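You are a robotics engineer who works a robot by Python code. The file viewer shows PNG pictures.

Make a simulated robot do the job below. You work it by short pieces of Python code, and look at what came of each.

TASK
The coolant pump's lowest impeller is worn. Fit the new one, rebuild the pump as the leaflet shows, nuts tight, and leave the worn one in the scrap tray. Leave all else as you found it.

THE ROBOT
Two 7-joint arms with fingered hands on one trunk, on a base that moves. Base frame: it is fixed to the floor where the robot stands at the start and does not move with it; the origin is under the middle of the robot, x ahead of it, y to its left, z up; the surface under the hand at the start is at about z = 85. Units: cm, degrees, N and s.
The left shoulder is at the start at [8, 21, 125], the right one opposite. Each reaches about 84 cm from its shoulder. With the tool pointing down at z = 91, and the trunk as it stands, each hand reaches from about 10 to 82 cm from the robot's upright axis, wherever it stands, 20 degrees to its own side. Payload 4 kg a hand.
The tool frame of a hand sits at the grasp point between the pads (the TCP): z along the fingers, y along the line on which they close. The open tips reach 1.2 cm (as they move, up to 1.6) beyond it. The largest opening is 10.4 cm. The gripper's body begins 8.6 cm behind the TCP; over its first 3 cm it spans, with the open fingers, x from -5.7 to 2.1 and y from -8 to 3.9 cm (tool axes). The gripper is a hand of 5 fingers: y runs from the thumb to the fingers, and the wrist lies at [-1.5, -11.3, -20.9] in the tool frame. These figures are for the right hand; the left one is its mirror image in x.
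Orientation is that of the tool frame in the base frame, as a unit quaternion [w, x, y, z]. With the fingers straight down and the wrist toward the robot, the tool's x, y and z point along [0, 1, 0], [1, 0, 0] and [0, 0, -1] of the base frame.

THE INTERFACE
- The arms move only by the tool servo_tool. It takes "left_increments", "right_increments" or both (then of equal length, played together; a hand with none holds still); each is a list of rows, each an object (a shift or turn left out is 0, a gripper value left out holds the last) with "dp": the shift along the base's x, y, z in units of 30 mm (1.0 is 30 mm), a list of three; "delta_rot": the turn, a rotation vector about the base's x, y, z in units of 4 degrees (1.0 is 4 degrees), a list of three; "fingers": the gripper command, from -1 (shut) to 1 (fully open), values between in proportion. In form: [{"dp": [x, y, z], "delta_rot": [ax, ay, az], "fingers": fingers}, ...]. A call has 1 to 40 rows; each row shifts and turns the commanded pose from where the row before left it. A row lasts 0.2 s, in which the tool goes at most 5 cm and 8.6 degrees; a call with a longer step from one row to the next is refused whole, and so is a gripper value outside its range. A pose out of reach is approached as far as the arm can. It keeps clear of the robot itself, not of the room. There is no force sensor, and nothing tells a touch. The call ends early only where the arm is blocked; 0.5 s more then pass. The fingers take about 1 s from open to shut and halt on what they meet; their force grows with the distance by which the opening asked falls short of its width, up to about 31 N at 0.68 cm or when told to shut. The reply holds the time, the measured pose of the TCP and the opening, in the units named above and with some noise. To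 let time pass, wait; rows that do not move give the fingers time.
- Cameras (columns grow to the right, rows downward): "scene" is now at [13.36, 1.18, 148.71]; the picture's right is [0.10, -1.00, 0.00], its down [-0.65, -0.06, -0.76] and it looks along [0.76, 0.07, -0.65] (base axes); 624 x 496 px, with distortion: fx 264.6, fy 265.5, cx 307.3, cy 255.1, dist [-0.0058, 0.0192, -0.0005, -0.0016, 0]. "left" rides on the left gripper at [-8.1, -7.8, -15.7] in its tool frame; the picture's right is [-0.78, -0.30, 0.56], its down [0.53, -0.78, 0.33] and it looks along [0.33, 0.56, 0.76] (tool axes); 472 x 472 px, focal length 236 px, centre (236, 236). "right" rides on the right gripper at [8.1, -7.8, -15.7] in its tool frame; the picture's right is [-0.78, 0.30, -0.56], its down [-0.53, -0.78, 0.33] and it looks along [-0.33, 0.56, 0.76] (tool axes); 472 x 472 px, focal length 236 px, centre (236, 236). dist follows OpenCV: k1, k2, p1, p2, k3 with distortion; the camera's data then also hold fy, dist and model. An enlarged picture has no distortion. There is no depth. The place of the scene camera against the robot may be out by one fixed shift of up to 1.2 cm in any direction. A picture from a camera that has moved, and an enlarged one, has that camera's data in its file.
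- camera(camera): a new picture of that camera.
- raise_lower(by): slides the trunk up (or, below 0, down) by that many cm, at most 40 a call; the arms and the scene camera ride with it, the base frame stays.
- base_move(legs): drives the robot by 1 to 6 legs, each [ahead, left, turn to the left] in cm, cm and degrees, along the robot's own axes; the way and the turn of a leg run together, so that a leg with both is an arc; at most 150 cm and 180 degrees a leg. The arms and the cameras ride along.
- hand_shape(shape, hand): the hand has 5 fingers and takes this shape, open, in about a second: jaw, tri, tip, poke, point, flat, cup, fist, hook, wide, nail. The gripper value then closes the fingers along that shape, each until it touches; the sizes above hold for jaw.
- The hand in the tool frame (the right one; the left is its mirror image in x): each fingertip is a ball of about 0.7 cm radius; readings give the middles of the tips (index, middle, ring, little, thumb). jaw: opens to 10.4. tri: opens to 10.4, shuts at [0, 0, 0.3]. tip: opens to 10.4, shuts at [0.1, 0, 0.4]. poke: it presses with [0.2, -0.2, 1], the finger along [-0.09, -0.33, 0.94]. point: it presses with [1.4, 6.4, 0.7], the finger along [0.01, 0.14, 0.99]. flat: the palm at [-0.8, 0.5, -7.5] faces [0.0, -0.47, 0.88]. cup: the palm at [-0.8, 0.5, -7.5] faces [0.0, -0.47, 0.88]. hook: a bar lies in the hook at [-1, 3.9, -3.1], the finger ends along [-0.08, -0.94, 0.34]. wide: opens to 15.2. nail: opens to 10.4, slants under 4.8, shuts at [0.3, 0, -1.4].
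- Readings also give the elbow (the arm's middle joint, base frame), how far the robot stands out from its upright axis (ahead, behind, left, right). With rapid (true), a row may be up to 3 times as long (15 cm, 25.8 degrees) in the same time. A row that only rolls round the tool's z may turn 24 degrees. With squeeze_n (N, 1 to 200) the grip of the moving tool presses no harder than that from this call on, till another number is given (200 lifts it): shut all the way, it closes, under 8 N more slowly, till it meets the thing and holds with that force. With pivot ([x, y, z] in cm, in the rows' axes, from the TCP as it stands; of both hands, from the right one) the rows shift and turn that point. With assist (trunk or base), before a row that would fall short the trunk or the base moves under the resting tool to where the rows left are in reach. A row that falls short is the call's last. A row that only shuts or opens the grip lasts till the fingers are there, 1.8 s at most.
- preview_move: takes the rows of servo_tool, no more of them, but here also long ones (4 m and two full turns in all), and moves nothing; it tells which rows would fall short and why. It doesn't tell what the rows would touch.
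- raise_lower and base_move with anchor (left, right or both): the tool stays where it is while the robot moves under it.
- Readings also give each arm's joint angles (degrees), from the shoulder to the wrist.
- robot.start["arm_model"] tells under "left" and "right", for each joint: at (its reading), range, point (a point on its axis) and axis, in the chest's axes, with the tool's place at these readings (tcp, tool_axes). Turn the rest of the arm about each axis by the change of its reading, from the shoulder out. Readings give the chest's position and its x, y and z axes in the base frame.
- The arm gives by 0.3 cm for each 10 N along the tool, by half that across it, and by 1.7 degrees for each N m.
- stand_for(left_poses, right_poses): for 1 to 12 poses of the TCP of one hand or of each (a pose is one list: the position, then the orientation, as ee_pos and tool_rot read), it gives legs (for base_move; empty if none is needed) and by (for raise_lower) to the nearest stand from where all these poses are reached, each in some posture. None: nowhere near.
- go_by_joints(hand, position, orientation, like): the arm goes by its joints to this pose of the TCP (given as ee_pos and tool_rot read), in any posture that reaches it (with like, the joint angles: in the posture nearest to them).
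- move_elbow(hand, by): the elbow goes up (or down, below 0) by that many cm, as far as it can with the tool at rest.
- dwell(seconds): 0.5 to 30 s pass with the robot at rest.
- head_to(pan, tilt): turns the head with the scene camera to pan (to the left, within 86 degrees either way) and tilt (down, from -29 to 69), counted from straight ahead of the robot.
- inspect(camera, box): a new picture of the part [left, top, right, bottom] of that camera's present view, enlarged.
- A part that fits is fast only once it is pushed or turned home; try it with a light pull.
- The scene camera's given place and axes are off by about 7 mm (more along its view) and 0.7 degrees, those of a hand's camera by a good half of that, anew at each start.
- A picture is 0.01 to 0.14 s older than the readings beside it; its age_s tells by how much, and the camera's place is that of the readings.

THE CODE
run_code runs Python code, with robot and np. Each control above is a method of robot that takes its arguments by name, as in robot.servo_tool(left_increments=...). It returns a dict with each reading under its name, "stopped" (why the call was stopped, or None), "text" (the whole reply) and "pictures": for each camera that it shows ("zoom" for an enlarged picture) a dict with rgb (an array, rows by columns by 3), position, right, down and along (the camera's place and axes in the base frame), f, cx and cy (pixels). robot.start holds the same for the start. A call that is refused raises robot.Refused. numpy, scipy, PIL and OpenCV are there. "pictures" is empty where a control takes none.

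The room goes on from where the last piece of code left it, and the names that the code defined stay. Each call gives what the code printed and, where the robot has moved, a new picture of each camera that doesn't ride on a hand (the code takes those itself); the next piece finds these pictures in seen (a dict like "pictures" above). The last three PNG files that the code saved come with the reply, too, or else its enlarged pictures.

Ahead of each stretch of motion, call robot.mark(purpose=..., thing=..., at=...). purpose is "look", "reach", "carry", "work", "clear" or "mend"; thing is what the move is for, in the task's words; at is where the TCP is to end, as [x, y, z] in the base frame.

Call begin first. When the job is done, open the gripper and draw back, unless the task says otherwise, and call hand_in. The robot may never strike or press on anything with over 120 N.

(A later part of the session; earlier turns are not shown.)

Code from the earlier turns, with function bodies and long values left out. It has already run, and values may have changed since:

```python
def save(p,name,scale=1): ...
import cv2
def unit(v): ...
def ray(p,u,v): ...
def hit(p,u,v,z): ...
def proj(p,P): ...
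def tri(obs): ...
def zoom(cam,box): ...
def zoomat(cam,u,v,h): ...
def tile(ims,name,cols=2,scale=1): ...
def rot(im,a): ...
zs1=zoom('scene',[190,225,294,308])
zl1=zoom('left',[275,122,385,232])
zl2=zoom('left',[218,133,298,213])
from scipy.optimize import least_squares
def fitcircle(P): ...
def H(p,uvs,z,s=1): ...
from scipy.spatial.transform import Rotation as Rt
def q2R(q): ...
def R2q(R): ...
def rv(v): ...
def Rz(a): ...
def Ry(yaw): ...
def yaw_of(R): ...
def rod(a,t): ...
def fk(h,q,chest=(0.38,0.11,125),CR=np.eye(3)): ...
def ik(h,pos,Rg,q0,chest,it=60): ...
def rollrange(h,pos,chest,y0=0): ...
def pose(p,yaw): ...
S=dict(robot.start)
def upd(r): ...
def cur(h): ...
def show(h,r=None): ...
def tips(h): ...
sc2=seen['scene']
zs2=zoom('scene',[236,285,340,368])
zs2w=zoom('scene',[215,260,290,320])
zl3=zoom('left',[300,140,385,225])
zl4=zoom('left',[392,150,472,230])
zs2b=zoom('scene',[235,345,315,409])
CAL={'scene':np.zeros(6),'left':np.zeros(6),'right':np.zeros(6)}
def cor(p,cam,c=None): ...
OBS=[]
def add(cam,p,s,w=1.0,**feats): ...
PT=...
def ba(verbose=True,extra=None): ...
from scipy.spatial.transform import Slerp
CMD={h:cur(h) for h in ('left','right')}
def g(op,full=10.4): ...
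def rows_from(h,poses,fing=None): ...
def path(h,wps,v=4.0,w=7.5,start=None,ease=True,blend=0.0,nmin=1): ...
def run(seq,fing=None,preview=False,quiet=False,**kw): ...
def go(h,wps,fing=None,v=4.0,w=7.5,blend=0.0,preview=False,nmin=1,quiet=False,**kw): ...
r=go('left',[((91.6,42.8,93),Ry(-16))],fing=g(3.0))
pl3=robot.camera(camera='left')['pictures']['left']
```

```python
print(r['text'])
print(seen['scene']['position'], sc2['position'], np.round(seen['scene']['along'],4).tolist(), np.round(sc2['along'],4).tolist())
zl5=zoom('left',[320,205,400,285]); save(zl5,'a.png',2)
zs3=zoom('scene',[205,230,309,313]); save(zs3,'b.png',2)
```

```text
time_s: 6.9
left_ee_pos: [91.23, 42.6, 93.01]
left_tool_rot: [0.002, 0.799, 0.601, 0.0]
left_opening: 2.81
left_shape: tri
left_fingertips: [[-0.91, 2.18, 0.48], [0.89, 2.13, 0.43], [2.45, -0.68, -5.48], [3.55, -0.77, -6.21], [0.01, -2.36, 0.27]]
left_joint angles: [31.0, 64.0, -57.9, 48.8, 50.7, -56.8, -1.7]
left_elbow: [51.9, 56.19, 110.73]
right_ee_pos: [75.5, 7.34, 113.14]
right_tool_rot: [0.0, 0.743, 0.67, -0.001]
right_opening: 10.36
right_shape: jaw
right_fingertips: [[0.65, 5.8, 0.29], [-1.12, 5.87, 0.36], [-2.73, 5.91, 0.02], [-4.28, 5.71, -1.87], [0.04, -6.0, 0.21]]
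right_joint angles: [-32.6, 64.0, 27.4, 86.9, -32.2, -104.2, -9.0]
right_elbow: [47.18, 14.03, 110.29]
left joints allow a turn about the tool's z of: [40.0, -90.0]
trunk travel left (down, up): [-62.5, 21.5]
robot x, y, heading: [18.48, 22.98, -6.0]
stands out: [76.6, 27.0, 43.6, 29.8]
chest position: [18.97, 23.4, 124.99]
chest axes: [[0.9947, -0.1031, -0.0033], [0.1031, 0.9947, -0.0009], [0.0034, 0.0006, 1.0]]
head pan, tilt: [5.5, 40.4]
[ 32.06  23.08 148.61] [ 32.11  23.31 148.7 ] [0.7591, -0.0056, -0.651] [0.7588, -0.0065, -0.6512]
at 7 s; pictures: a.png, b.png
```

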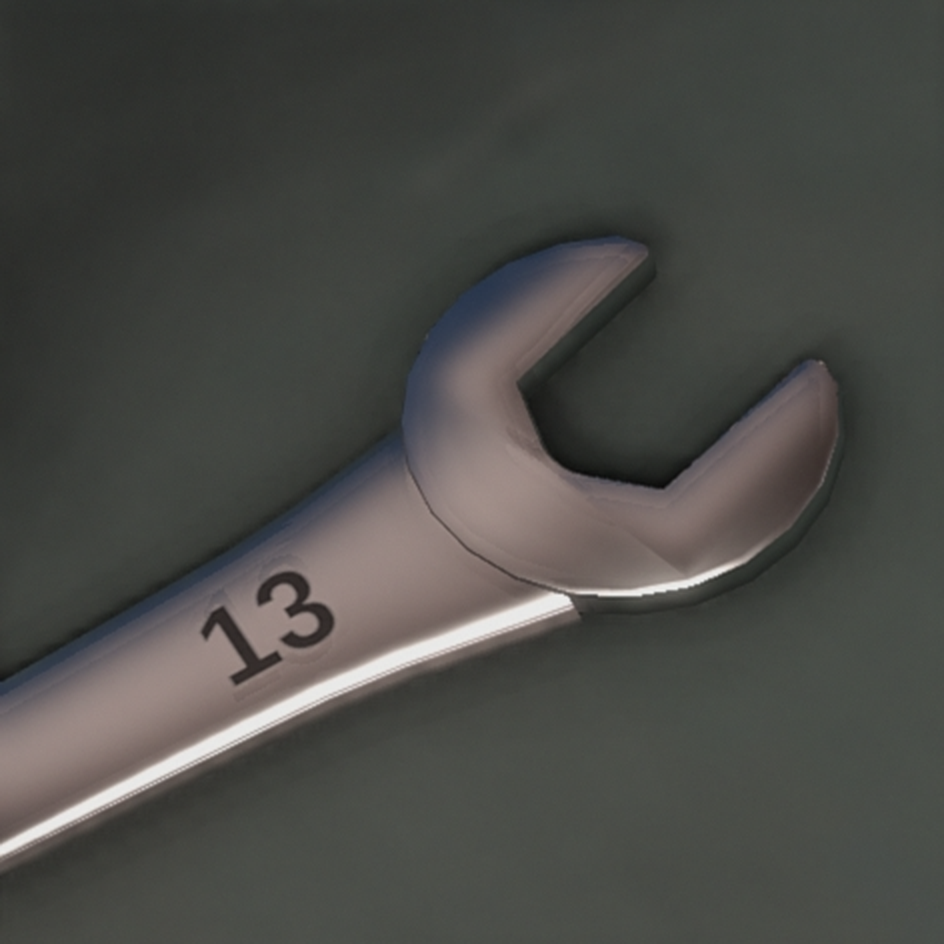

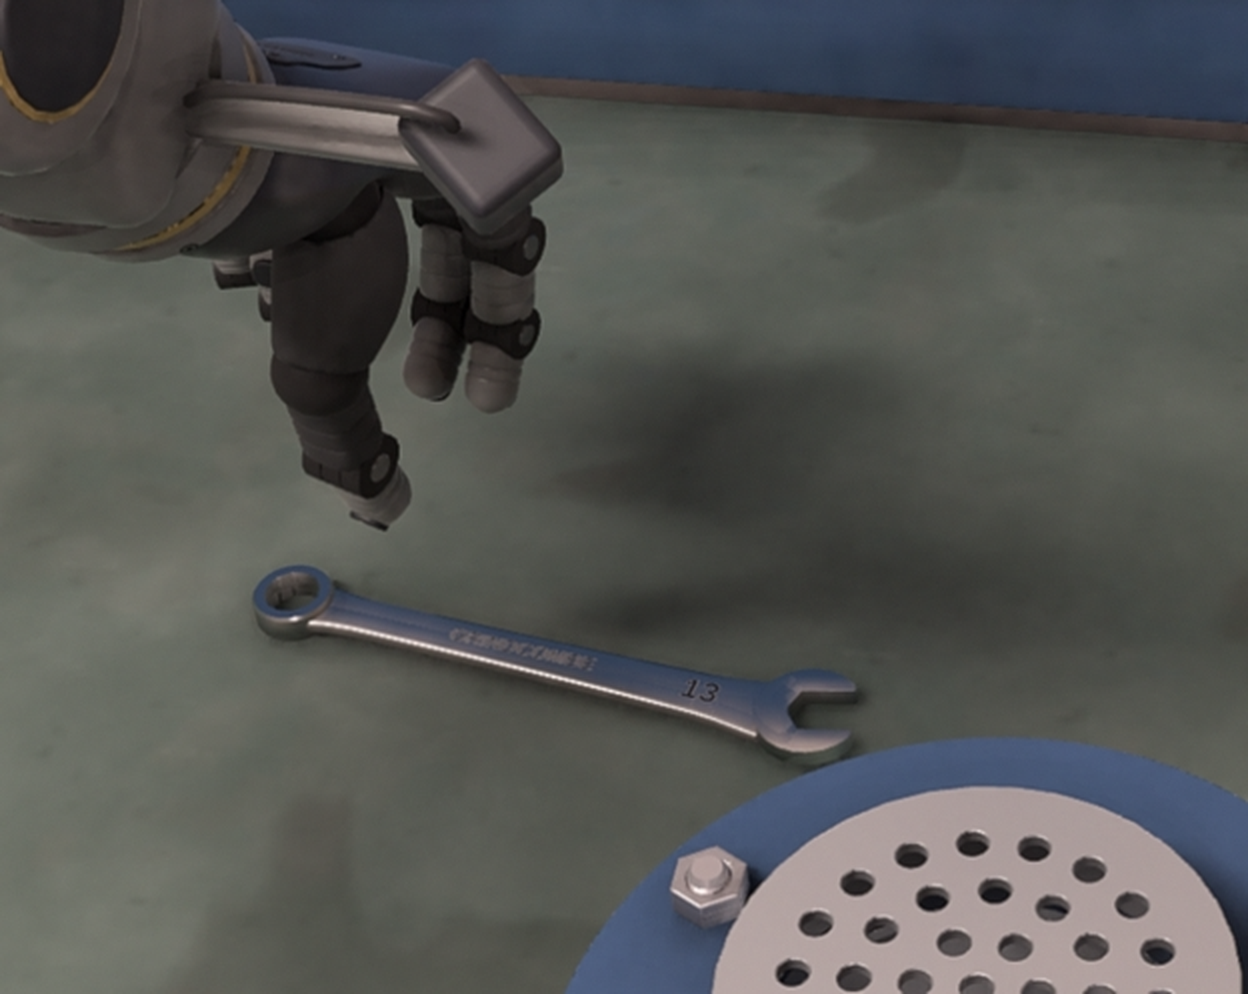

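```python
add('left',zl5,2,0.3,n13=(268,627),j1=(517,383),j2=(666,489))
add('left',zl3,2,j1=(763,330),j2=(808,367),t1=(58,253))
add('left',zl2,2,t1=(252,243))
add('scene',zs2w,2,t1=(790,153))
add('scene',zs3,2,ring=(293,590),n13=(700,691),C=(706,870))
PT.update(j1=[89.5,33,85.7],j2=[88.2,33,85.7],t1=[100,38,85.2])
ba()
q=cor(zl5,'left'); zt=PT['j1'][2]
J={k:hit(q,u/2,v/2,zt) for k,(u,v) in dict(j1=(517,383),j2=(666,489),tip1=(647,254),tip2=(806,363),th=(557,463)).items()}
print(J); print('gap',np.linalg.norm(J['j1']-J['j2']),np.linalg.norm(J['tip1']-J['tip2']))
for a,b in (('j1','tip1'),('j2','tip2')): d=J[b]-J[a]; print(np.degrees(np.arctan2(d[1],d[0])),np.linalg.norm(d))
zl6=zoom('left',[200,220,300,320]); q=cor(zl6,'left'); im=zl6['rgb'].copy()
im=cv2.resize(im,None,fx=2,fy=2,interpolation=cv2.INTER_CUBIC)
for t in tips('left')[[0,1,4]]:
    u,v=proj(q,t)[0]*2; d=(t-q['position'])@q['along']; cv2.circle(im,(int(u),int(v)),int(2*0.7*q['f']/d),(0,255,0),1)
save({'rgb':im},'a.png')
```

```text
scene [ 1.83  3.25  1.04  2.96 -0.49 -1.26] sd [0.23 0.24 0.26 0.15 0.11 0.15]
left [-0.12 -0.92 -0.59 -0.03  0.72  0.65] sd [0.22 0.22 0.22 0.12 0.09 0.12]
right [-0.  0.  0. -0.  0. -0.] sd [0.25 0.25 0.25 0.25 0.25 0.25]
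A [ 60.33  26.25 101.25] sd [0.21 0.22 0.25]
B [ 69.72  19.78 101.25] sd [0.22 0.21 0.25]
C [ 70.73  31.04 101.25] sd [0.21 0.22 0.25]
S [ 66.89  25.7  102.67] sd [0.23 0.21 0.27]
bBL [76.2  33.27 86.88] sd [0.23 0.23 0.31]
bBR [75.79 16.83 86.88] sd [0.32 0.23 0.31]
bFL [59.95 34.64 86.88] sd [0.25 0.24 0.31]
j1 [89.65 32.05 85.67] sd [0.26 0.23 0.5 ]
j2 [88.27 32.11 85.77] sd [0.24 0.22 0.45]
n13 [89.09 34.98 87.12] sd [0.22 0.22 0.32]
ring [91.97 46.14 87.84] sd [0.24 0.23 0.33]
t1 [108.17  39.55  79.73] sd [0.28 0.23 0.4 ]
rms px 7.998582735836129 worst [(('left', 0, 't1'), np.float64(30.1)), (('scene', 5, 't1'), np.float64(21.0)), (('left', 0, 'n13'), np.float64(15.5)), (('left', 0, 'ring'), np.float64(15.0))] view dev [0.04 0.03 0.02 0.08 0.17 0.06]
{'j1': array([89.73, 32.14, 85.67]), 'j2': array([88.36, 32.15, 85.67]), 'tip1': array([89.73, 30.73, 85.67]), 'tip2': array([88.3 , 30.77, 85.67]), 'th': array([89.07, 32.46, 85.67])}
gap 1.3724206878789906 1.4261918202611006
-89.95320660230529 1.4015845668610918
-92.17622889173457 1.3720084551374963
at 7 s; pictures: a.png
```

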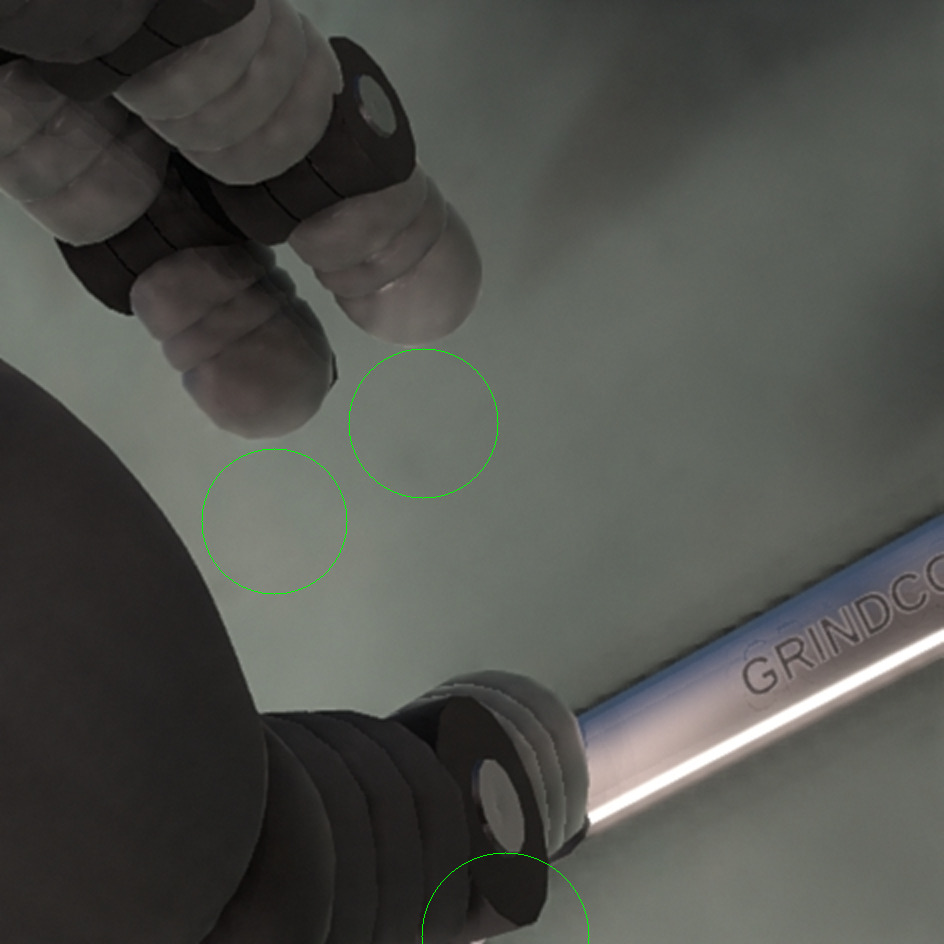

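```python
OBS=[o for o in OBS if not(o[2]=='t1' and o[0]=='scene')]
PT['t1']=[97,44,85.2]
for c in CAL: CAL[c]=np.zeros(6)
ba()
def drawtips(p,cam,h,s=2,idx=(0,1,4)):
    q=cor(p,cam); im=cv2.resize(p['rgb'].copy(),None,fx=s,fy=s,interpolation=cv2.INTER_CUBIC)
    for t in tips(h)[list(idx)]:
        u,v=proj(q,t)[0]*s; d=(t-q['position'])@q['along']; cv2.circle(im,(int(u),int(v)),int(s*0.7*q['f']/d),(0,255,0),1)
    return im
save({'rgb':drawtips(zl6,'left','left')},'a.png'); save({'rgb':drawtips(zs3,'scene','left')},'b.png')
```

```text
scene [ 0.03  0.75  0.07  0.51  0.6  -0.37] sd [0.24 0.25 0.26 0.15 0.12 0.16]
left [-0.08 -0.03 -0.12  0.1   0.32  0.06] sd [0.22 0.22 0.22 0.12 0.09 0.13]
right [0. 0. 0. 0. 0. 0.] sd [0.25 0.25 0.25 0.25 0.25 0.25]
A [ 60.21  27.21 101.09] sd [0.22 0.22 0.25]
B [ 69.48  20.53 101.09] sd [0.22 0.21 0.25]
C [ 70.63  31.88 101.1 ] sd [0.21 0.22 0.25]
S [ 66.8   26.55 102.49] sd [0.23 0.22 0.27]
bBL [76.16 34.07 86.76] sd [0.23 0.23 0.31]
bBR [74.38 17.21 86.76] sd [0.31 0.23 0.31]
bFL [59.25 35.82 86.76] sd [0.25 0.24 0.31]
j1 [89.54 32.92 85.59] sd [0.26 0.23 0.5 ]
j2 [88.19 32.95 85.66] sd [0.24 0.22 0.46]
n13 [89.48 35.62 85.71] sd [0.22 0.23 0.33]
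ring [92.76 47.   86.09] sd [0.24 0.23 0.34]
t1 [103.47  41.2   85.31] sd [0.29 0.23 0.38]
rms px 0.7204368135258088 worst [(('scene', 3, 'C'), np.float64(2.2)), (('left', 2, 'j2'), np.float64(1.6)), (('left', 0, 'C'), np.float64(1.4)), (('left', 0, 'A'), np.float64(1.1))] view dev [0.   0.   0.   0.01 0.   0.01]
at 7 s; pictures: a.png, b.png
```

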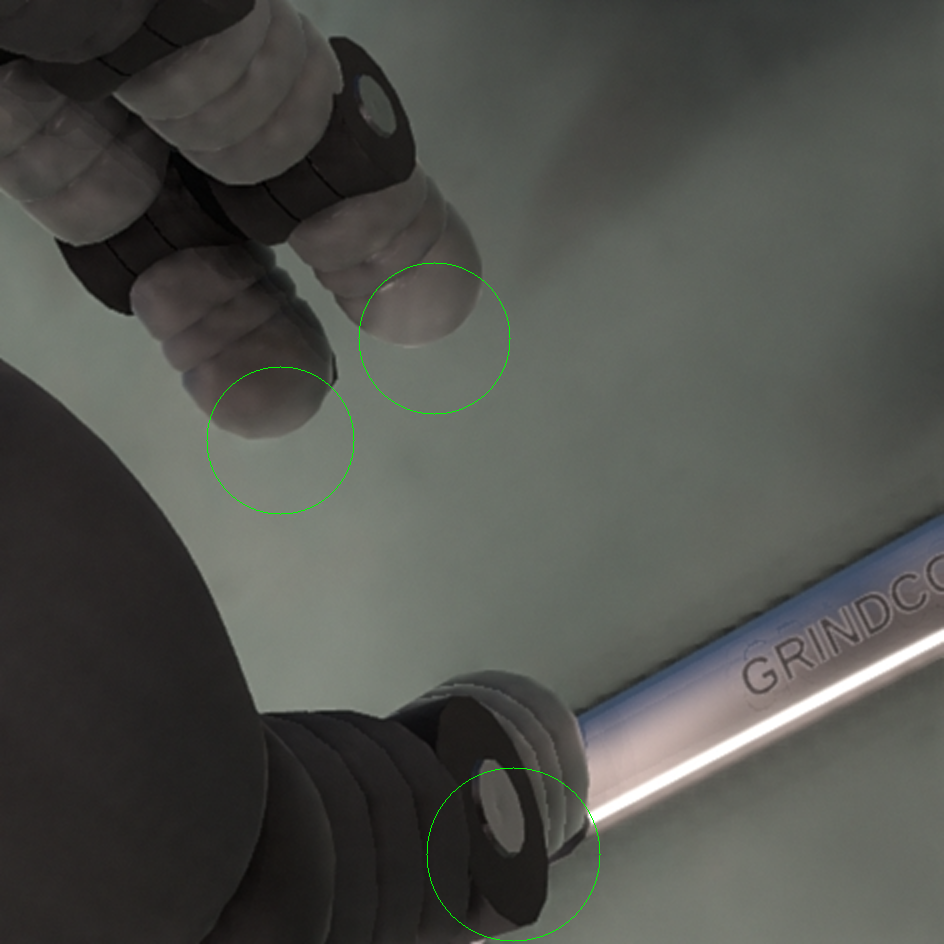

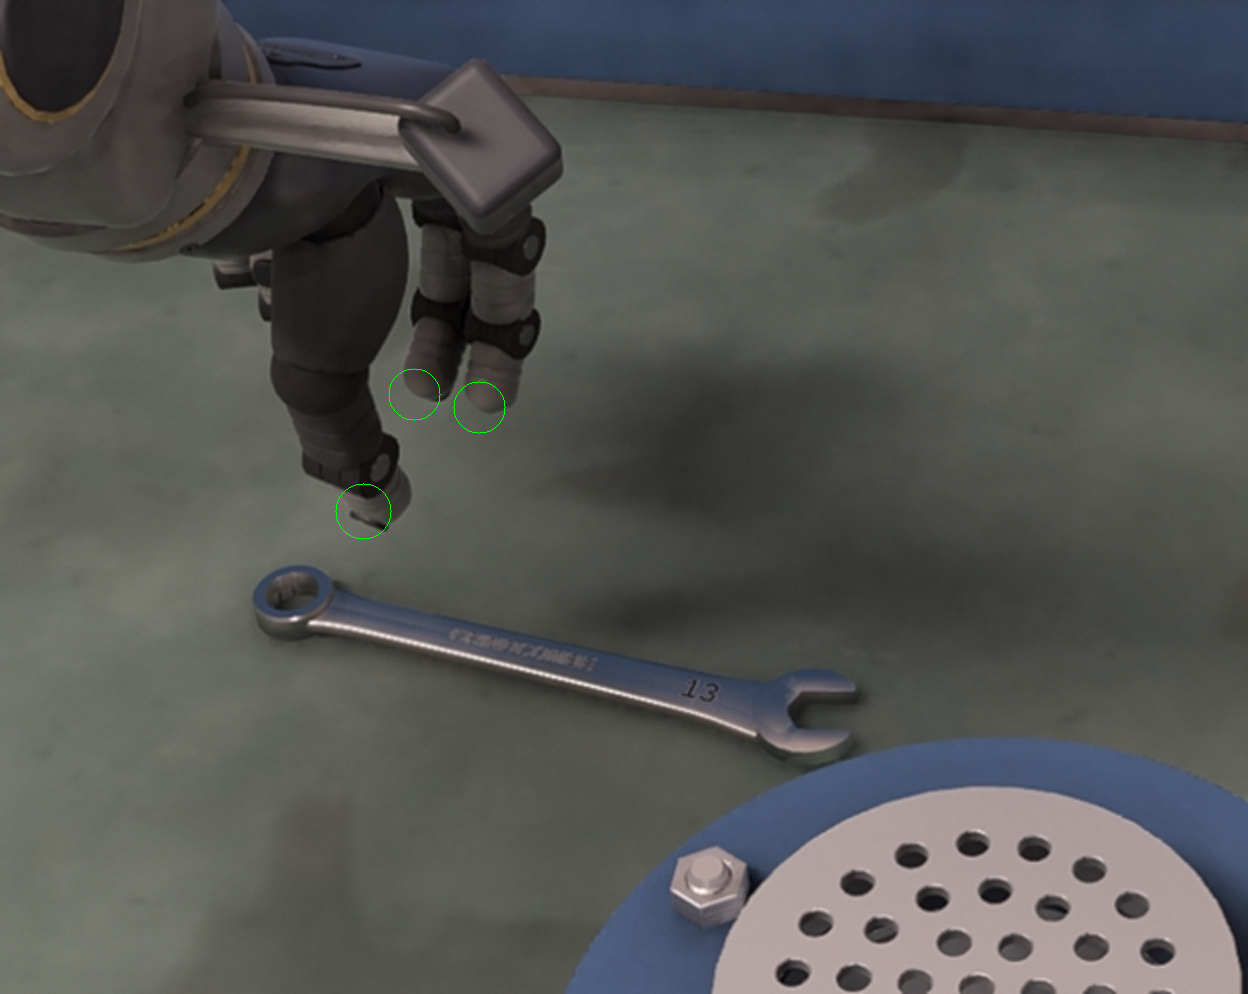

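```python
tp=tips('left')
fo={'i':((410,274),(493,385),tp[0]),'m':((262,364),(430,373),tp[1]),'t':((507,752),(383,494),tp[4])}
for k,(a,b,t) in fo.items():
    X,e=tri([(cor(zl6,'left'),a[0]/2,a[1]/2),(cor(zs3,'scene'),b[0]/2,b[1]/2)]); print(k,X,t,X-t,np.round(e,2))
KNOWN={}
for k,(a,b,t) in fo.items():
    add('left',zl6,2,0.3,**{'f1'+k:a}); add('scene',zs3,2,0.6,**{'f1'+k:b}); PT['f1'+k]=t.copy(); KNOWN['f1'+k]=(t.copy(),0.15)
def extra(P): return np.concatenate([(P[k]-t)/s for k,(t,s) in KNOWN.items()])
ba(extra=extra)
```

```text
i [93.45 40.79 92.98] [93.07 41.12 92.54] [ 0.38 -0.33  0.44] [0.02 0.02]
m [94.16 42.53 92.76] [93.52 42.86 92.58] [ 0.63 -0.33  0.18] [0.02 0.02]
t [89.67 42.88 92.66] [88.97 43.26 92.73] [ 0.71 -0.38 -0.08] [0.05 0.05]
scene [-0.02  1.18 -0.24  0.47  0.45 -0.33] sd [0.17 0.18 0.23 0.13 0.11 0.15]
left [ 0.07  0.49 -0.33 -0.01  0.21  0.03] sd [0.09 0.1  0.19 0.09 0.08 0.11]
right [-0.  0. -0.  0. -0.  0.] sd [0.25 0.25 0.25 0.25 0.25 0.25]
A [ 59.69  27.42 100.91] sd [0.13 0.1  0.15]
B [ 68.97  20.74 100.91] sd [0.13 0.1  0.15]
C [ 70.12  32.11 100.91] sd [0.13 0.1  0.15]
S [ 66.28  26.76 102.31] sd [0.15 0.1  0.18]
bBL [75.65 34.34 86.57] sd [0.15 0.12 0.23]
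bBR [73.84 17.44 86.57] sd [0.25 0.13 0.23]
bFL [58.71 36.06 86.57] sd [0.17 0.13 0.23]
f1i [93.12 41.15 92.61] sd [0.11 0.09 0.12]
f1m [93.62 42.83 92.64] sd [0.12 0.09 0.12]
f1t [89.06 43.13 92.66] sd [0.11 0.09 0.12]
j1 [89.07 33.2  85.36] sd [0.18 0.13 0.34]
j2 [87.7  33.24 85.43] sd [0.16 0.12 0.31]
n13 [89.   35.92 85.49] sd [0.14 0.1  0.17]
ring [92.25 47.32 85.9 ] sd [0.16 0.1  0.19]
t1 [102.98  41.53  85.11] sd [0.23 0.11 0.24]
rms px 0.8885126665360354 worst [(('left', 2, 'f1t'), np.float64(2.8)), (('scene', 3, 'C'), np.float64(2.3)), (('left', 2, 'f1i'), np.float64(1.5)), (('left', 2, 'j2'), np.float64(1.5))] view dev [0.   0.01 0.   0.01 0.   0.  ]
at 7 s; pictures: none, as the robot has not moved
```

```python
robot.mark(purpose='reach',thing='wrench',at=[91.0,42.9,85.3])
r=upd(robot.hand_shape(shape='nail',hand='left')); print(S['left_fingertips'],S['left_opening'])
def sync(h): CMD[h]=cur(h)
sync('left')
r=go('left',[((91.0,42.7,88.3),Ry(-15.9))],fing=g(2.6),nmin=5)
print(S['left_fingertips'], tips('left'))
pl4=robot.camera(camera='left')['pictures']['left']
zl7=zoom('left',[200,220,300,320]); zs4=zoom('scene',[215,250,275,298])
save({'rgb':drawtips(zl7,'left','left')},'a.png'); save({'rgb':drawtips(zs4,'scene','left')},'b.png'); save(pl4,'c.png',2)
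```

```text
[[-0.13, 5.68, 0.29], [0.93, -0.38, -4.44], [2.45, -0.68, -5.48], [3.55, -0.77, -6.21], [-0.02, -5.84, 0.2]] 9.67
left t 9.4 pos [91.18 42.54 88.29] yaw -16.2 tilt 0.2 open 3.1 q [29.7, 60.1, -57.8, 44.8, 49.7, -51.2, -4.2] elbow [51.39, 54.98, 108.7] 
   meas-cmd [ 0.18 -0.16 -0.01] [-0.18 -0.14 -0.27]
[[-0.24, 2.08, -1.39], [0.71, -0.45, -4.73], [2.45, -0.68, -5.48], [3.55, -0.77, -6.21], [-0.2, -2.36, -1.35]] [[93.11 41.73 89.69]
 [90.93 43.36 93.02]
 [91.2  45.1  93.76]
 [91.41 46.18 94.49]
 [88.85 43.01 89.63]]
at 9 s; pictures: scene, a.png, b.png, c.png
```

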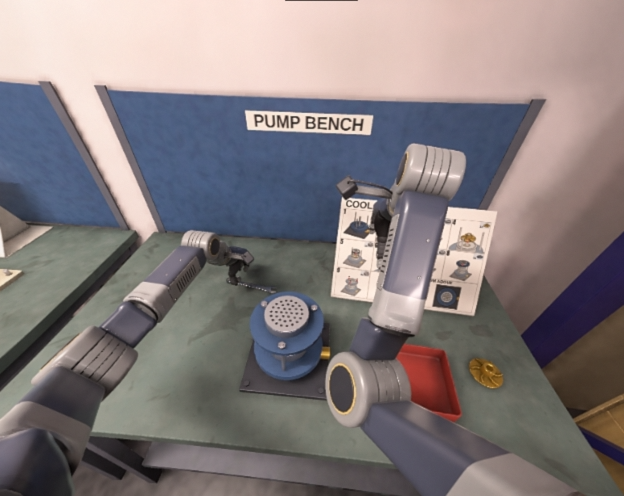

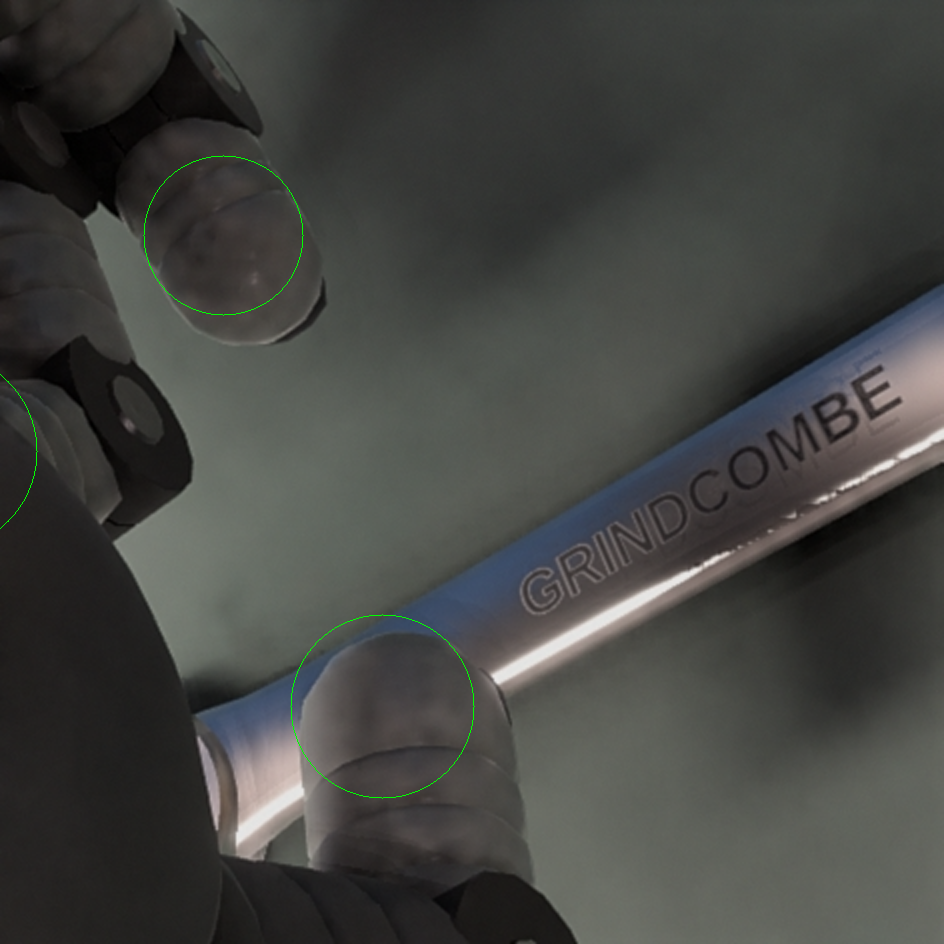

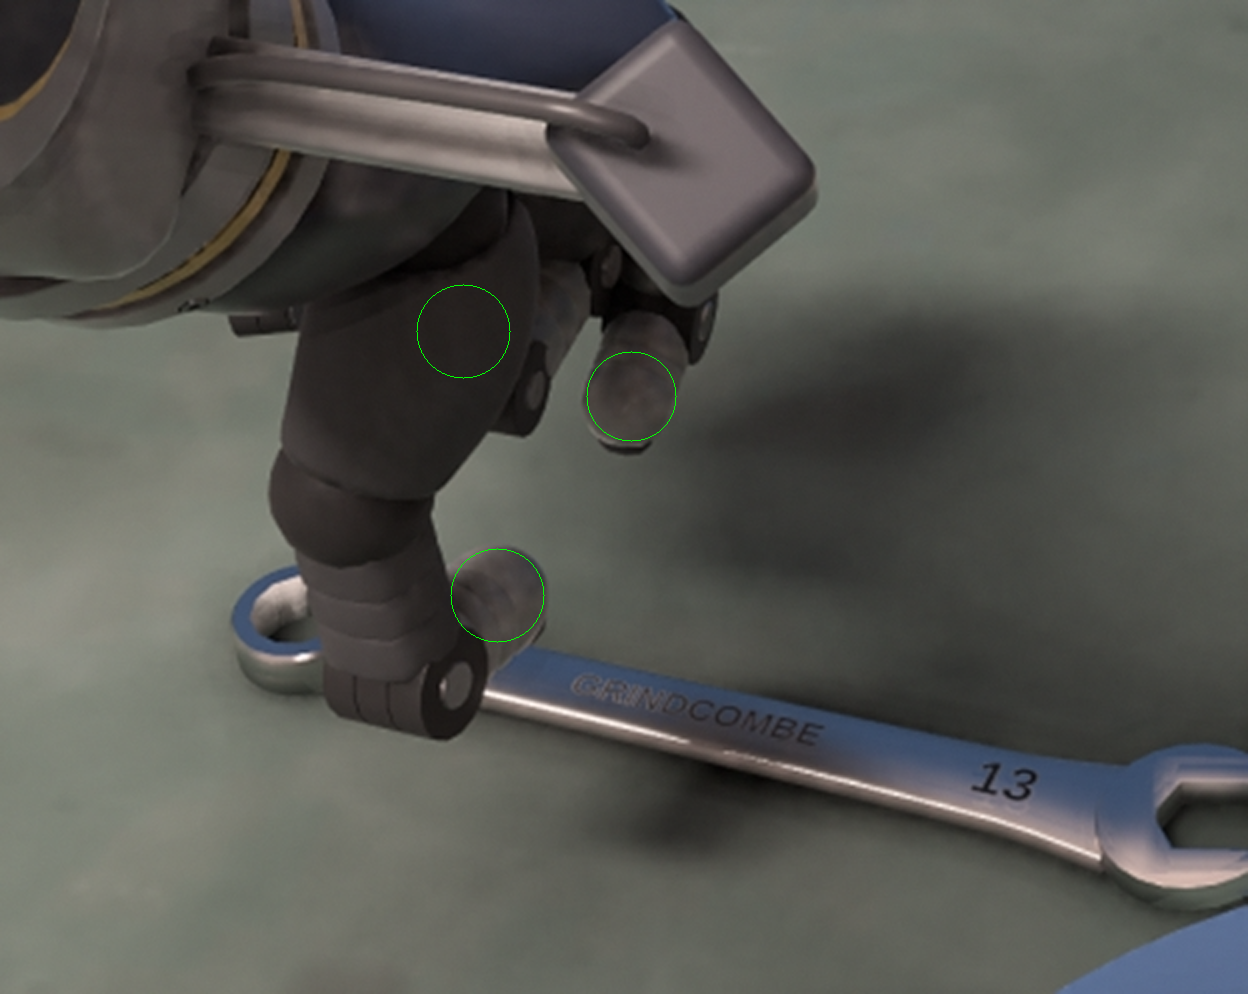

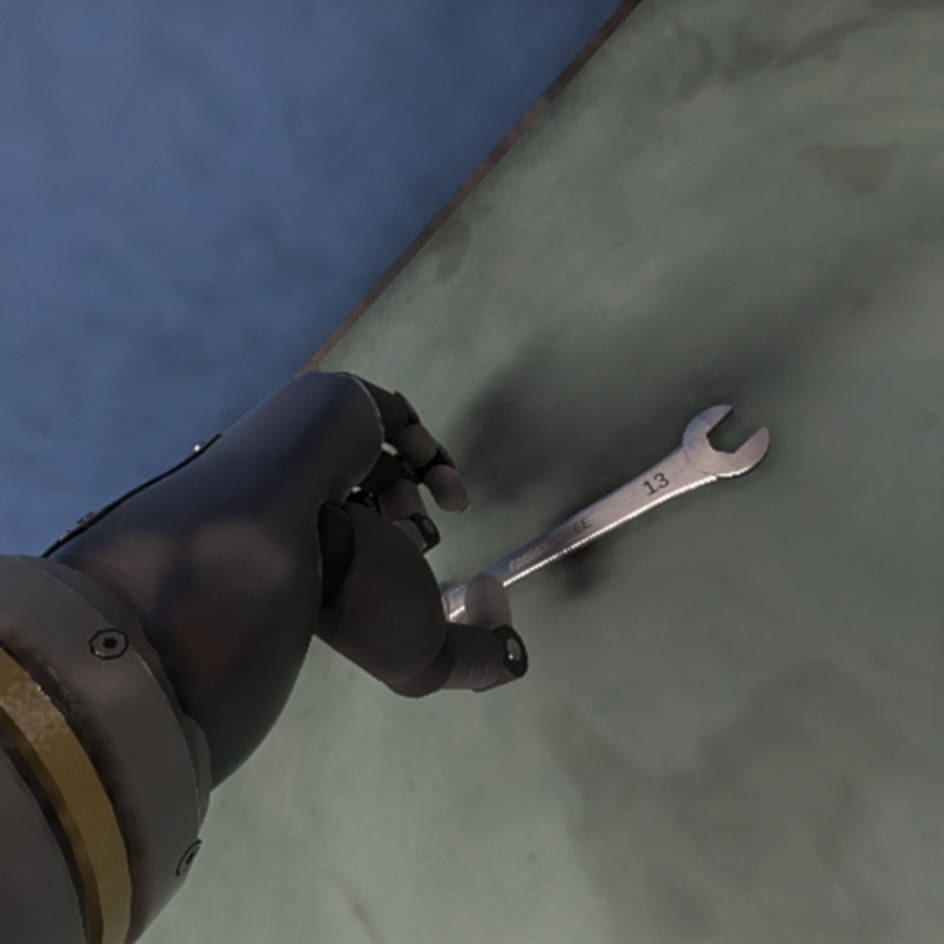

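```python
tp=tips('left')
fo={'i':((243,262),(628,402),tp[0]),'t':((405,728),(497,596),tp[4])}
for k,(a,b,t) in fo.items():
    add('left',zl7,2,0.3,**{'f2'+k:a}); add('scene',zs4,2,0.5,**{'f2'+k:b}); PT['f2'+k]=t.copy(); KNOWN['f2'+k]=(t.copy(),0.15)
add('left',zl7,2,0.4,G=(541,591)); add('left',zl6,2,0.4,G=(761,677)); add('scene',zs4,2,0.4,G=(583,688),n13=(1004,781)); add('left',zl3,2,0.5,G=(312,571))
PT['G']=[90.7,42,85.5]
ba(extra=extra)
```

```text
scene [-0.04  1.07 -0.28  0.4   0.48 -0.33] sd [0.16 0.17 0.22 0.12 0.1  0.15]
left [-0.01  0.39 -0.34 -0.1   0.26  0.13] sd [0.07 0.08 0.17 0.08 0.07 0.1 ]
right [ 0. -0. -0.  0.  0. -0.] sd [0.25 0.25 0.25 0.25 0.25 0.25]
A [ 59.71  27.42 100.92] sd [0.11 0.09 0.13]
B [ 68.98  20.73 100.91] sd [0.12 0.09 0.13]
C [ 70.14  32.11 100.92] sd [0.11 0.08 0.13]
G [90.99 42.67 85.44] sd [0.14 0.09 0.2 ]
S [ 66.31  26.76 102.32] sd [0.14 0.09 0.17]
bBL [75.64 34.37 86.57] sd [0.14 0.1  0.22]
bBR [73.83 17.43 86.57] sd [0.24 0.11 0.22]
bFL [58.71 36.07 86.57] sd [0.16 0.11 0.22]
f1i [93.17 41.15 92.61] sd [0.11 0.08 0.12]
f1m [93.66 42.83 92.65] sd [0.11 0.08 0.12]
f1t [89.12 43.14 92.66] sd [0.1  0.08 0.12]
f2i [93.   41.77 89.62] sd [0.11 0.08 0.12]
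f2t [88.76 42.98 89.65] sd [0.1  0.08 0.12]
j1 [89.18 33.15 85.13] sd [0.17 0.12 0.32]
j2 [87.8  33.2  85.24] sd [0.15 0.11 0.28]
n13 [89.05 35.92 85.41] sd [0.12 0.08 0.15]
ring [92.31 47.34 85.83] sd [0.15 0.09 0.17]
t1 [103.05  41.54  85.  ] sd [0.22 0.09 0.23]
rms px 1.3196935378628114 worst [(('left', 2, 'G'), np.float64(3.6)), (('left', 3, 'f1t'), np.float64(3.3)), (('left', 3, 'G'), np.float64(3.1)), (('left', 3, 'f1m'), np.float64(2.6))] view dev [0.01 0.02 0.   0.02 0.01 0.01]
at 9 s; pictures: none, as the robot has not moved
```

```python
p,R=CMD['left']
r=go('left',[((p[0],p[1],84.33),R)],v=1.5)
print(S['left_fingertips'], tips('left')[[0,4]])
za=zoom('scene',[215,255,275,303])
def grip(h,val,n=1,**kw):
    r=upd(robot.servo_tool(**{h+'_increments':[{'fingers':float(val)}]+[{}]*(n-1)},**kw)); return r
r=grip('left',-1,squeeze_n=6); show('left',r); print(S['left_fingertips'], tips('left')[[0,4]])
zl8=zoom('left',[200,220,300,320]); zs5=zoom('scene',[215,255,275,303])
tile([za,zs5],'b.png',1,1.5); save(zl8,'a.png',2)
```

```text
left t 10.5 pos [90.96 42.6  84.5 ] yaw -15.7 tilt 0.2 open 2.55 q [27.7, 57.9, -58.7, 39.1, 50.8, -45.4, -6.3] elbow [51.21, 54.41, 108.21] 
   meas-cmd [-0.04 -0.1   0.17] [0.02 0.16 0.21]
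[[-0.25, 2.0, -1.29], [0.84, -0.46, -4.66], [2.45, -0.68, -5.48], [3.68, -0.77, -6.11], [-0.2, -2.1, -1.53]] [[92.82 41.82 85.78]
 [88.89 42.97 86.04]]
left t 12.0 pos [90.94 42.62 84.51] yaw -15.7 tilt 0.2 open 0.73 q [27.8, 57.9, -58.8, 39.1, 50.8, -45.4, -6.3] elbow [51.21, 54.41, 108.21] 
[[-0.41, 1.06, -1.33], [0.81, -0.38, -5.06], [2.38, -0.71, -5.76], [3.59, -0.82, -6.38], [-0.34, -1.31, -1.54]] [[91.85 41.94 85.84]
 [89.59 42.65 86.05]]
at 12 s; pictures: scene, b.png, a.png
```

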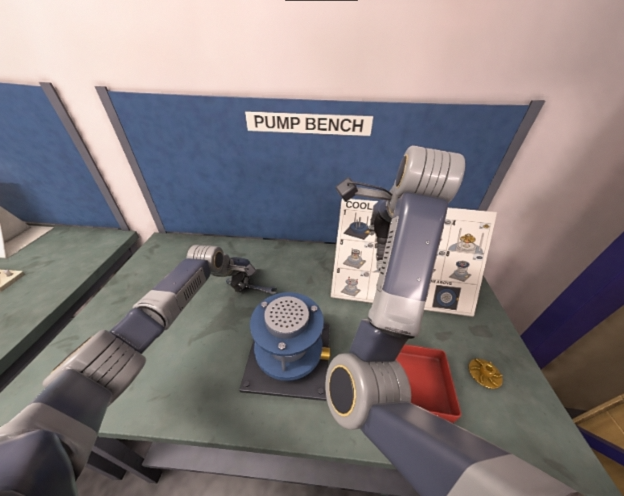

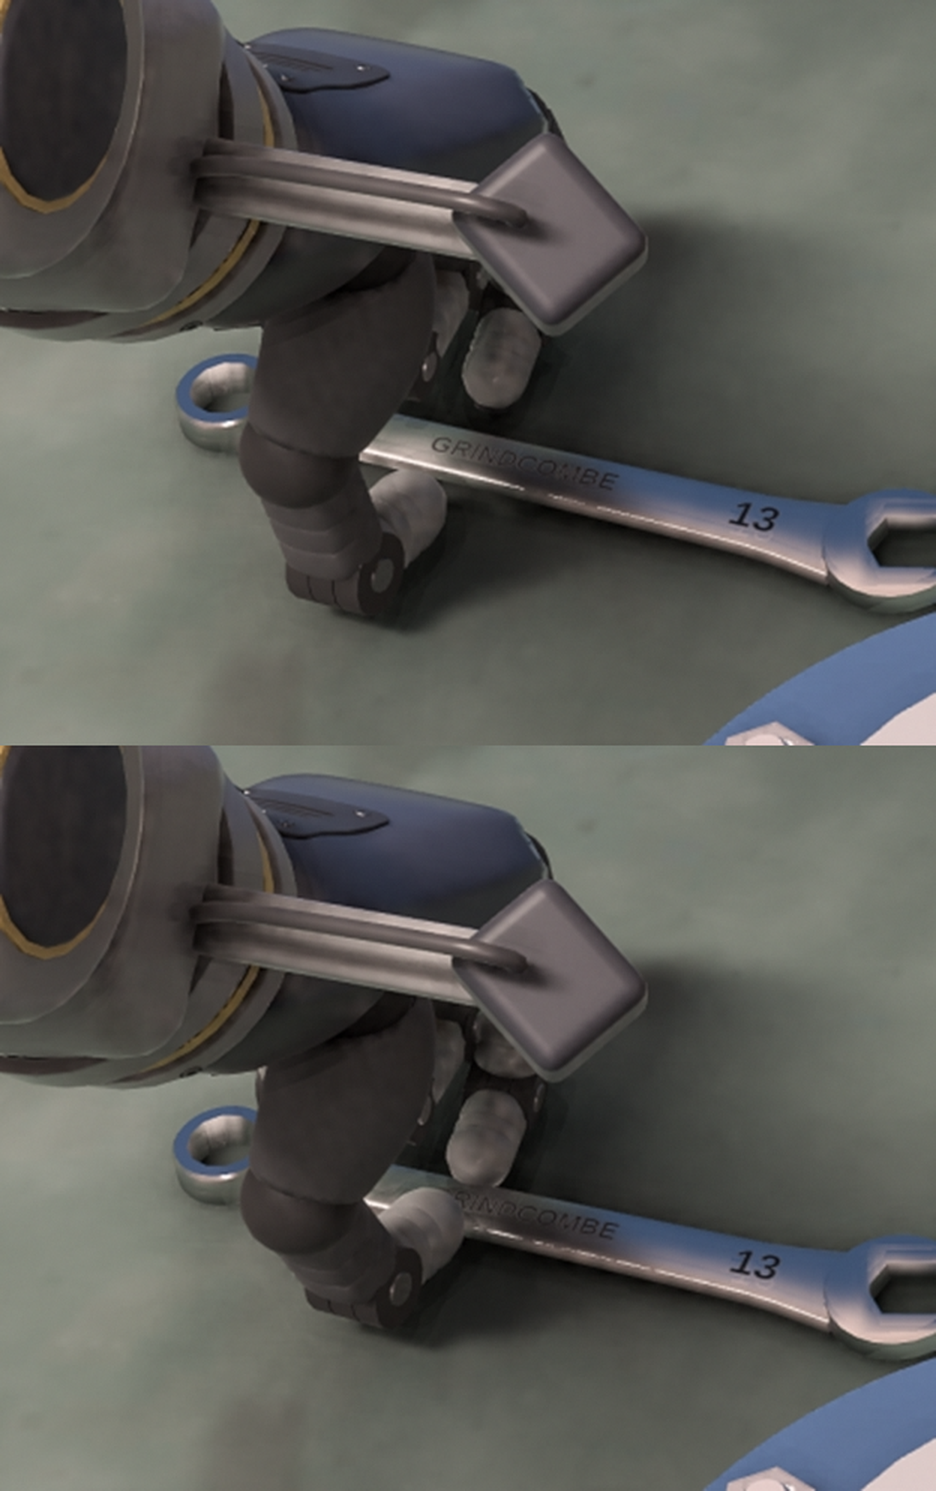

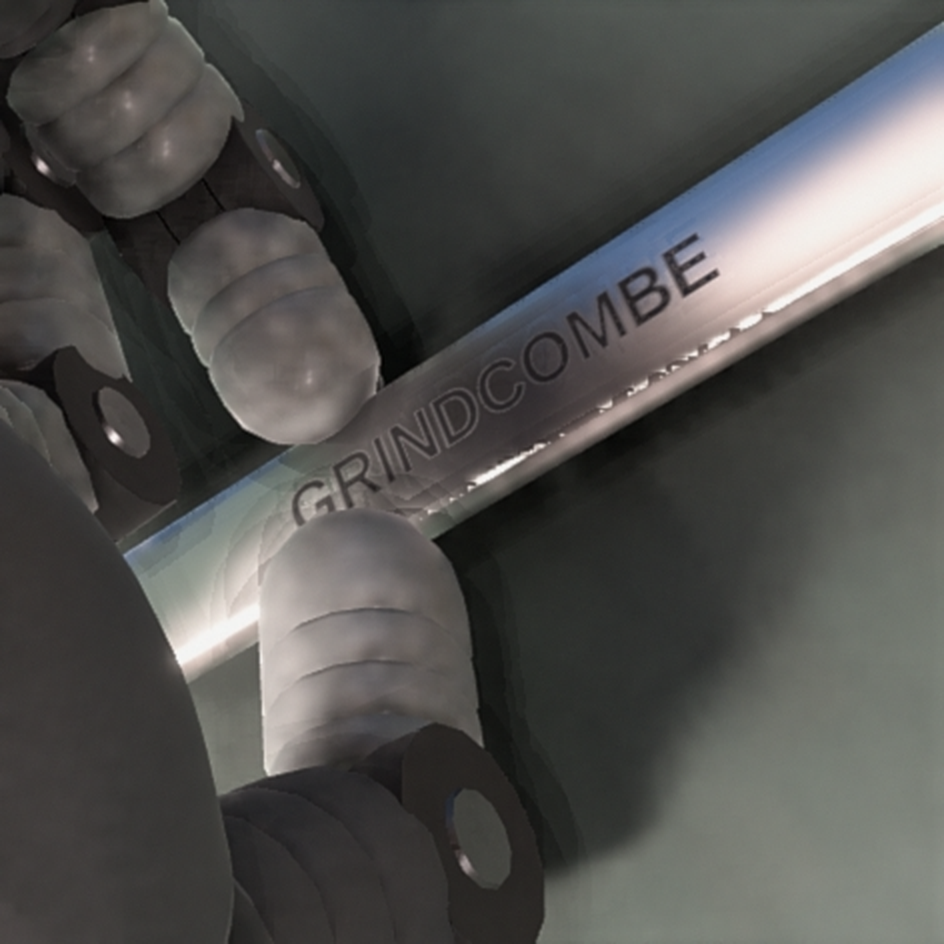

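```python
robot.mark(purpose='carry',thing='wrench',at=[90.9,42.6,87])
r=grip('left',-1,squeeze_n=200); show('left',r); print(S['left_fingertips'])
zl8=zoom('left',[200,220,300,320]); zj0=zoom('left',[300,160,380,240])
p,R=CMD['left']
r=go('left',[((p[0],p[1],86.5),R)],v=0.8)
print(S['left_fingertips'])
zl9=zoom('left',[200,220,300,320]); zj1=zoom('left',[300,160,380,240]); zs6=zoom('scene',[215,250,295,314])
tile([zl8,zl9,zj0,zj1],'a.png',2,1.3); save(zs6,'b.png',2)
```

```text
left t 12.7 pos [91.08 42.44 84.6 ] yaw -15.7 tilt 0.2 open 0.66 q [27.8, 57.9, -58.7, 39.1, 50.8, -45.4, -6.3] elbow [51.08, 54.39, 108.39] 
[[-0.32, 1.06, -1.31], [0.85, -0.37, -5.2], [2.51, -0.62, -5.99], [3.72, -0.83, -6.61], [-0.34, -1.31, -1.54]]
left t 14.0 pos [91.09 42.54 86.71] yaw -15.6 tilt 0.1 open 0.13 q [28.8, 59.1, -58.4, 42.2, 50.0, -48.5, -4.7] elbow [51.44, 54.8, 108.78] 
   meas-cmd [ 0.09 -0.16  0.21] [-0.07  0.09  0.3 ]
[[-0.49, 0.35, -1.55], [0.84, -0.33, -5.39], [2.42, -0.65, -6.08], [3.69, -0.72, -6.6], [-0.19, -0.74, -1.72]]
at 14 s; pictures: scene, a.png, b.png
```

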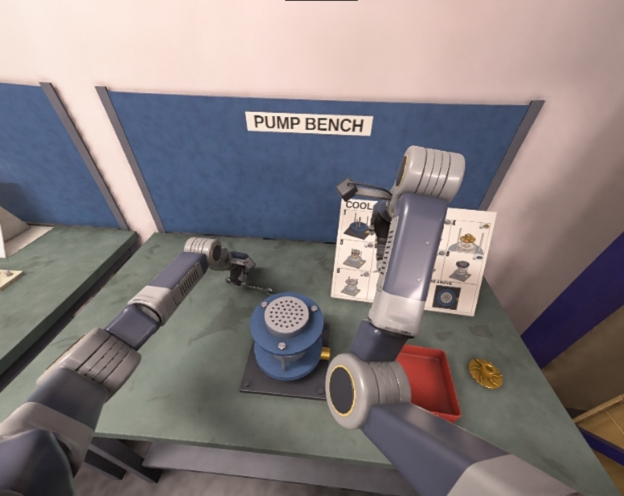

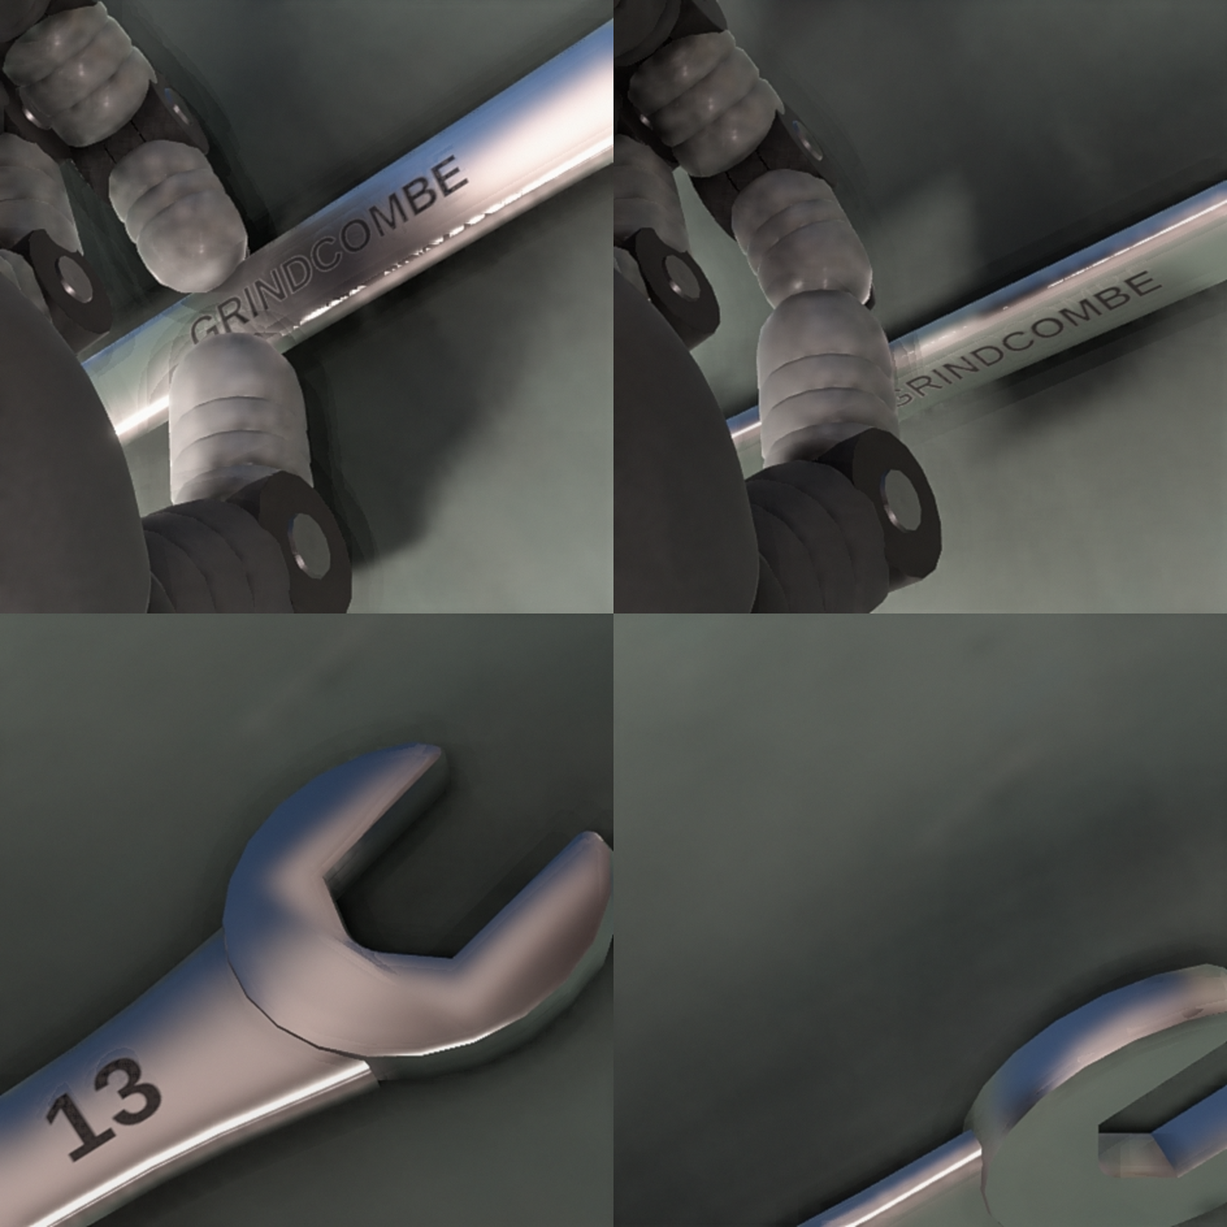

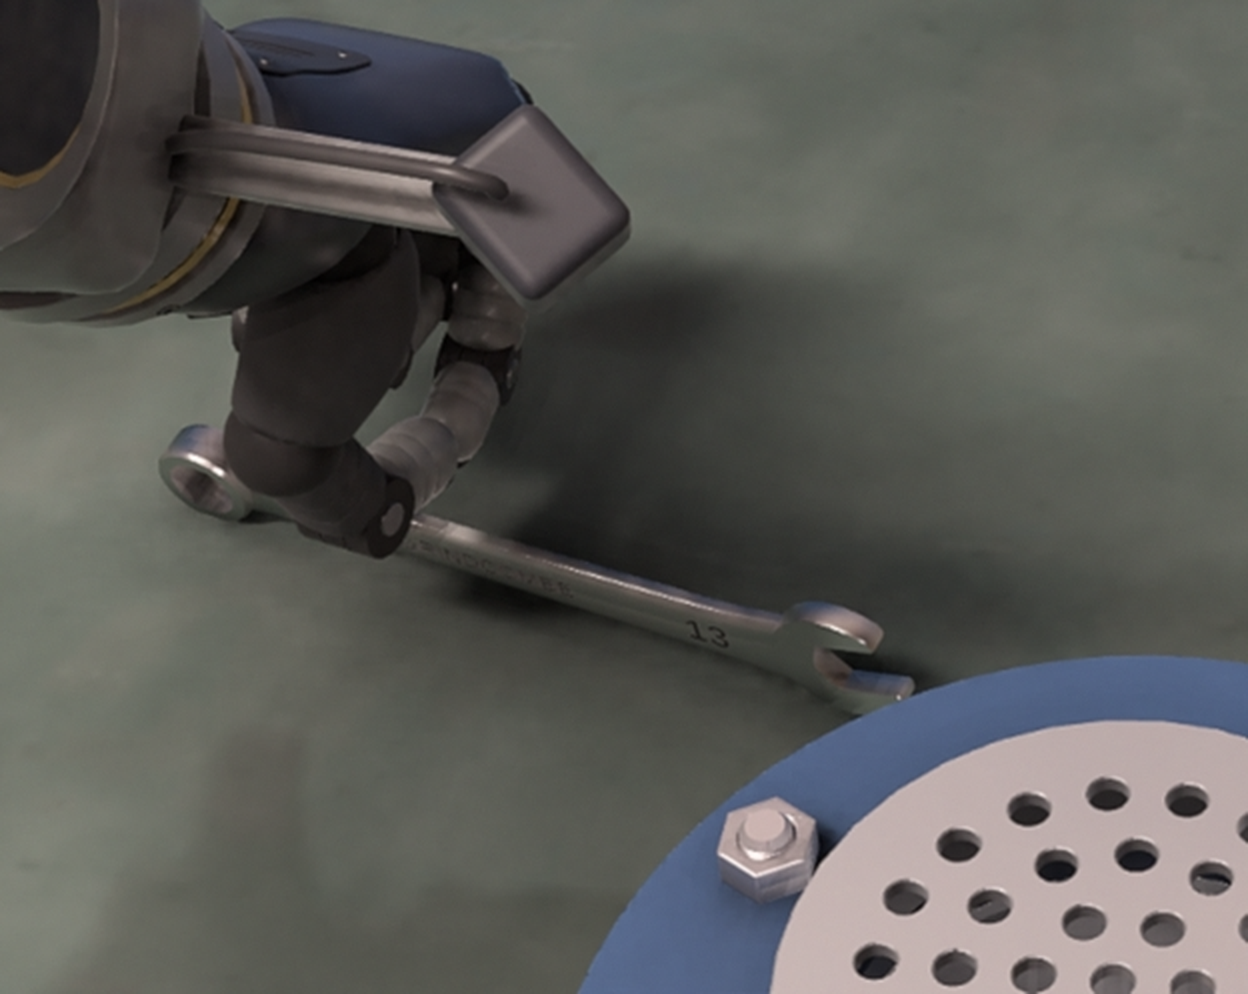

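```python
pl5=robot.camera(camera='left')['pictures']['left']; save(pl5,'a.png',2)
zj2=zoom('left',[310,190,410,290]); save(zj2,'b.png',2)
print(tips('left')[[0,4]])
qs=cor(zs6,'scene'); ql=cor(zl9,'left')
print('E',tri([(qs,567/2,590/2),(ql,(1146-614)/1.3,283/1.3)]))
print('G',tri([(qs,420/2,547/2),(ql,(903-614)/1.3,396/1.3)]))
```

```text
[[91.3  41.98 88.26]
 [90.33 42.56 88.43]]
E (array([89.1 , 39.58, 85.51]), [np.float64(0.2012918178791972), np.float64(0.20129181787920758)])
G (array([90.93, 43.19, 84.76]), [np.float64(0.0348755964057602), np.float64(0.03487559640576358)])
at 15 s; pictures: a.png, b.png
```

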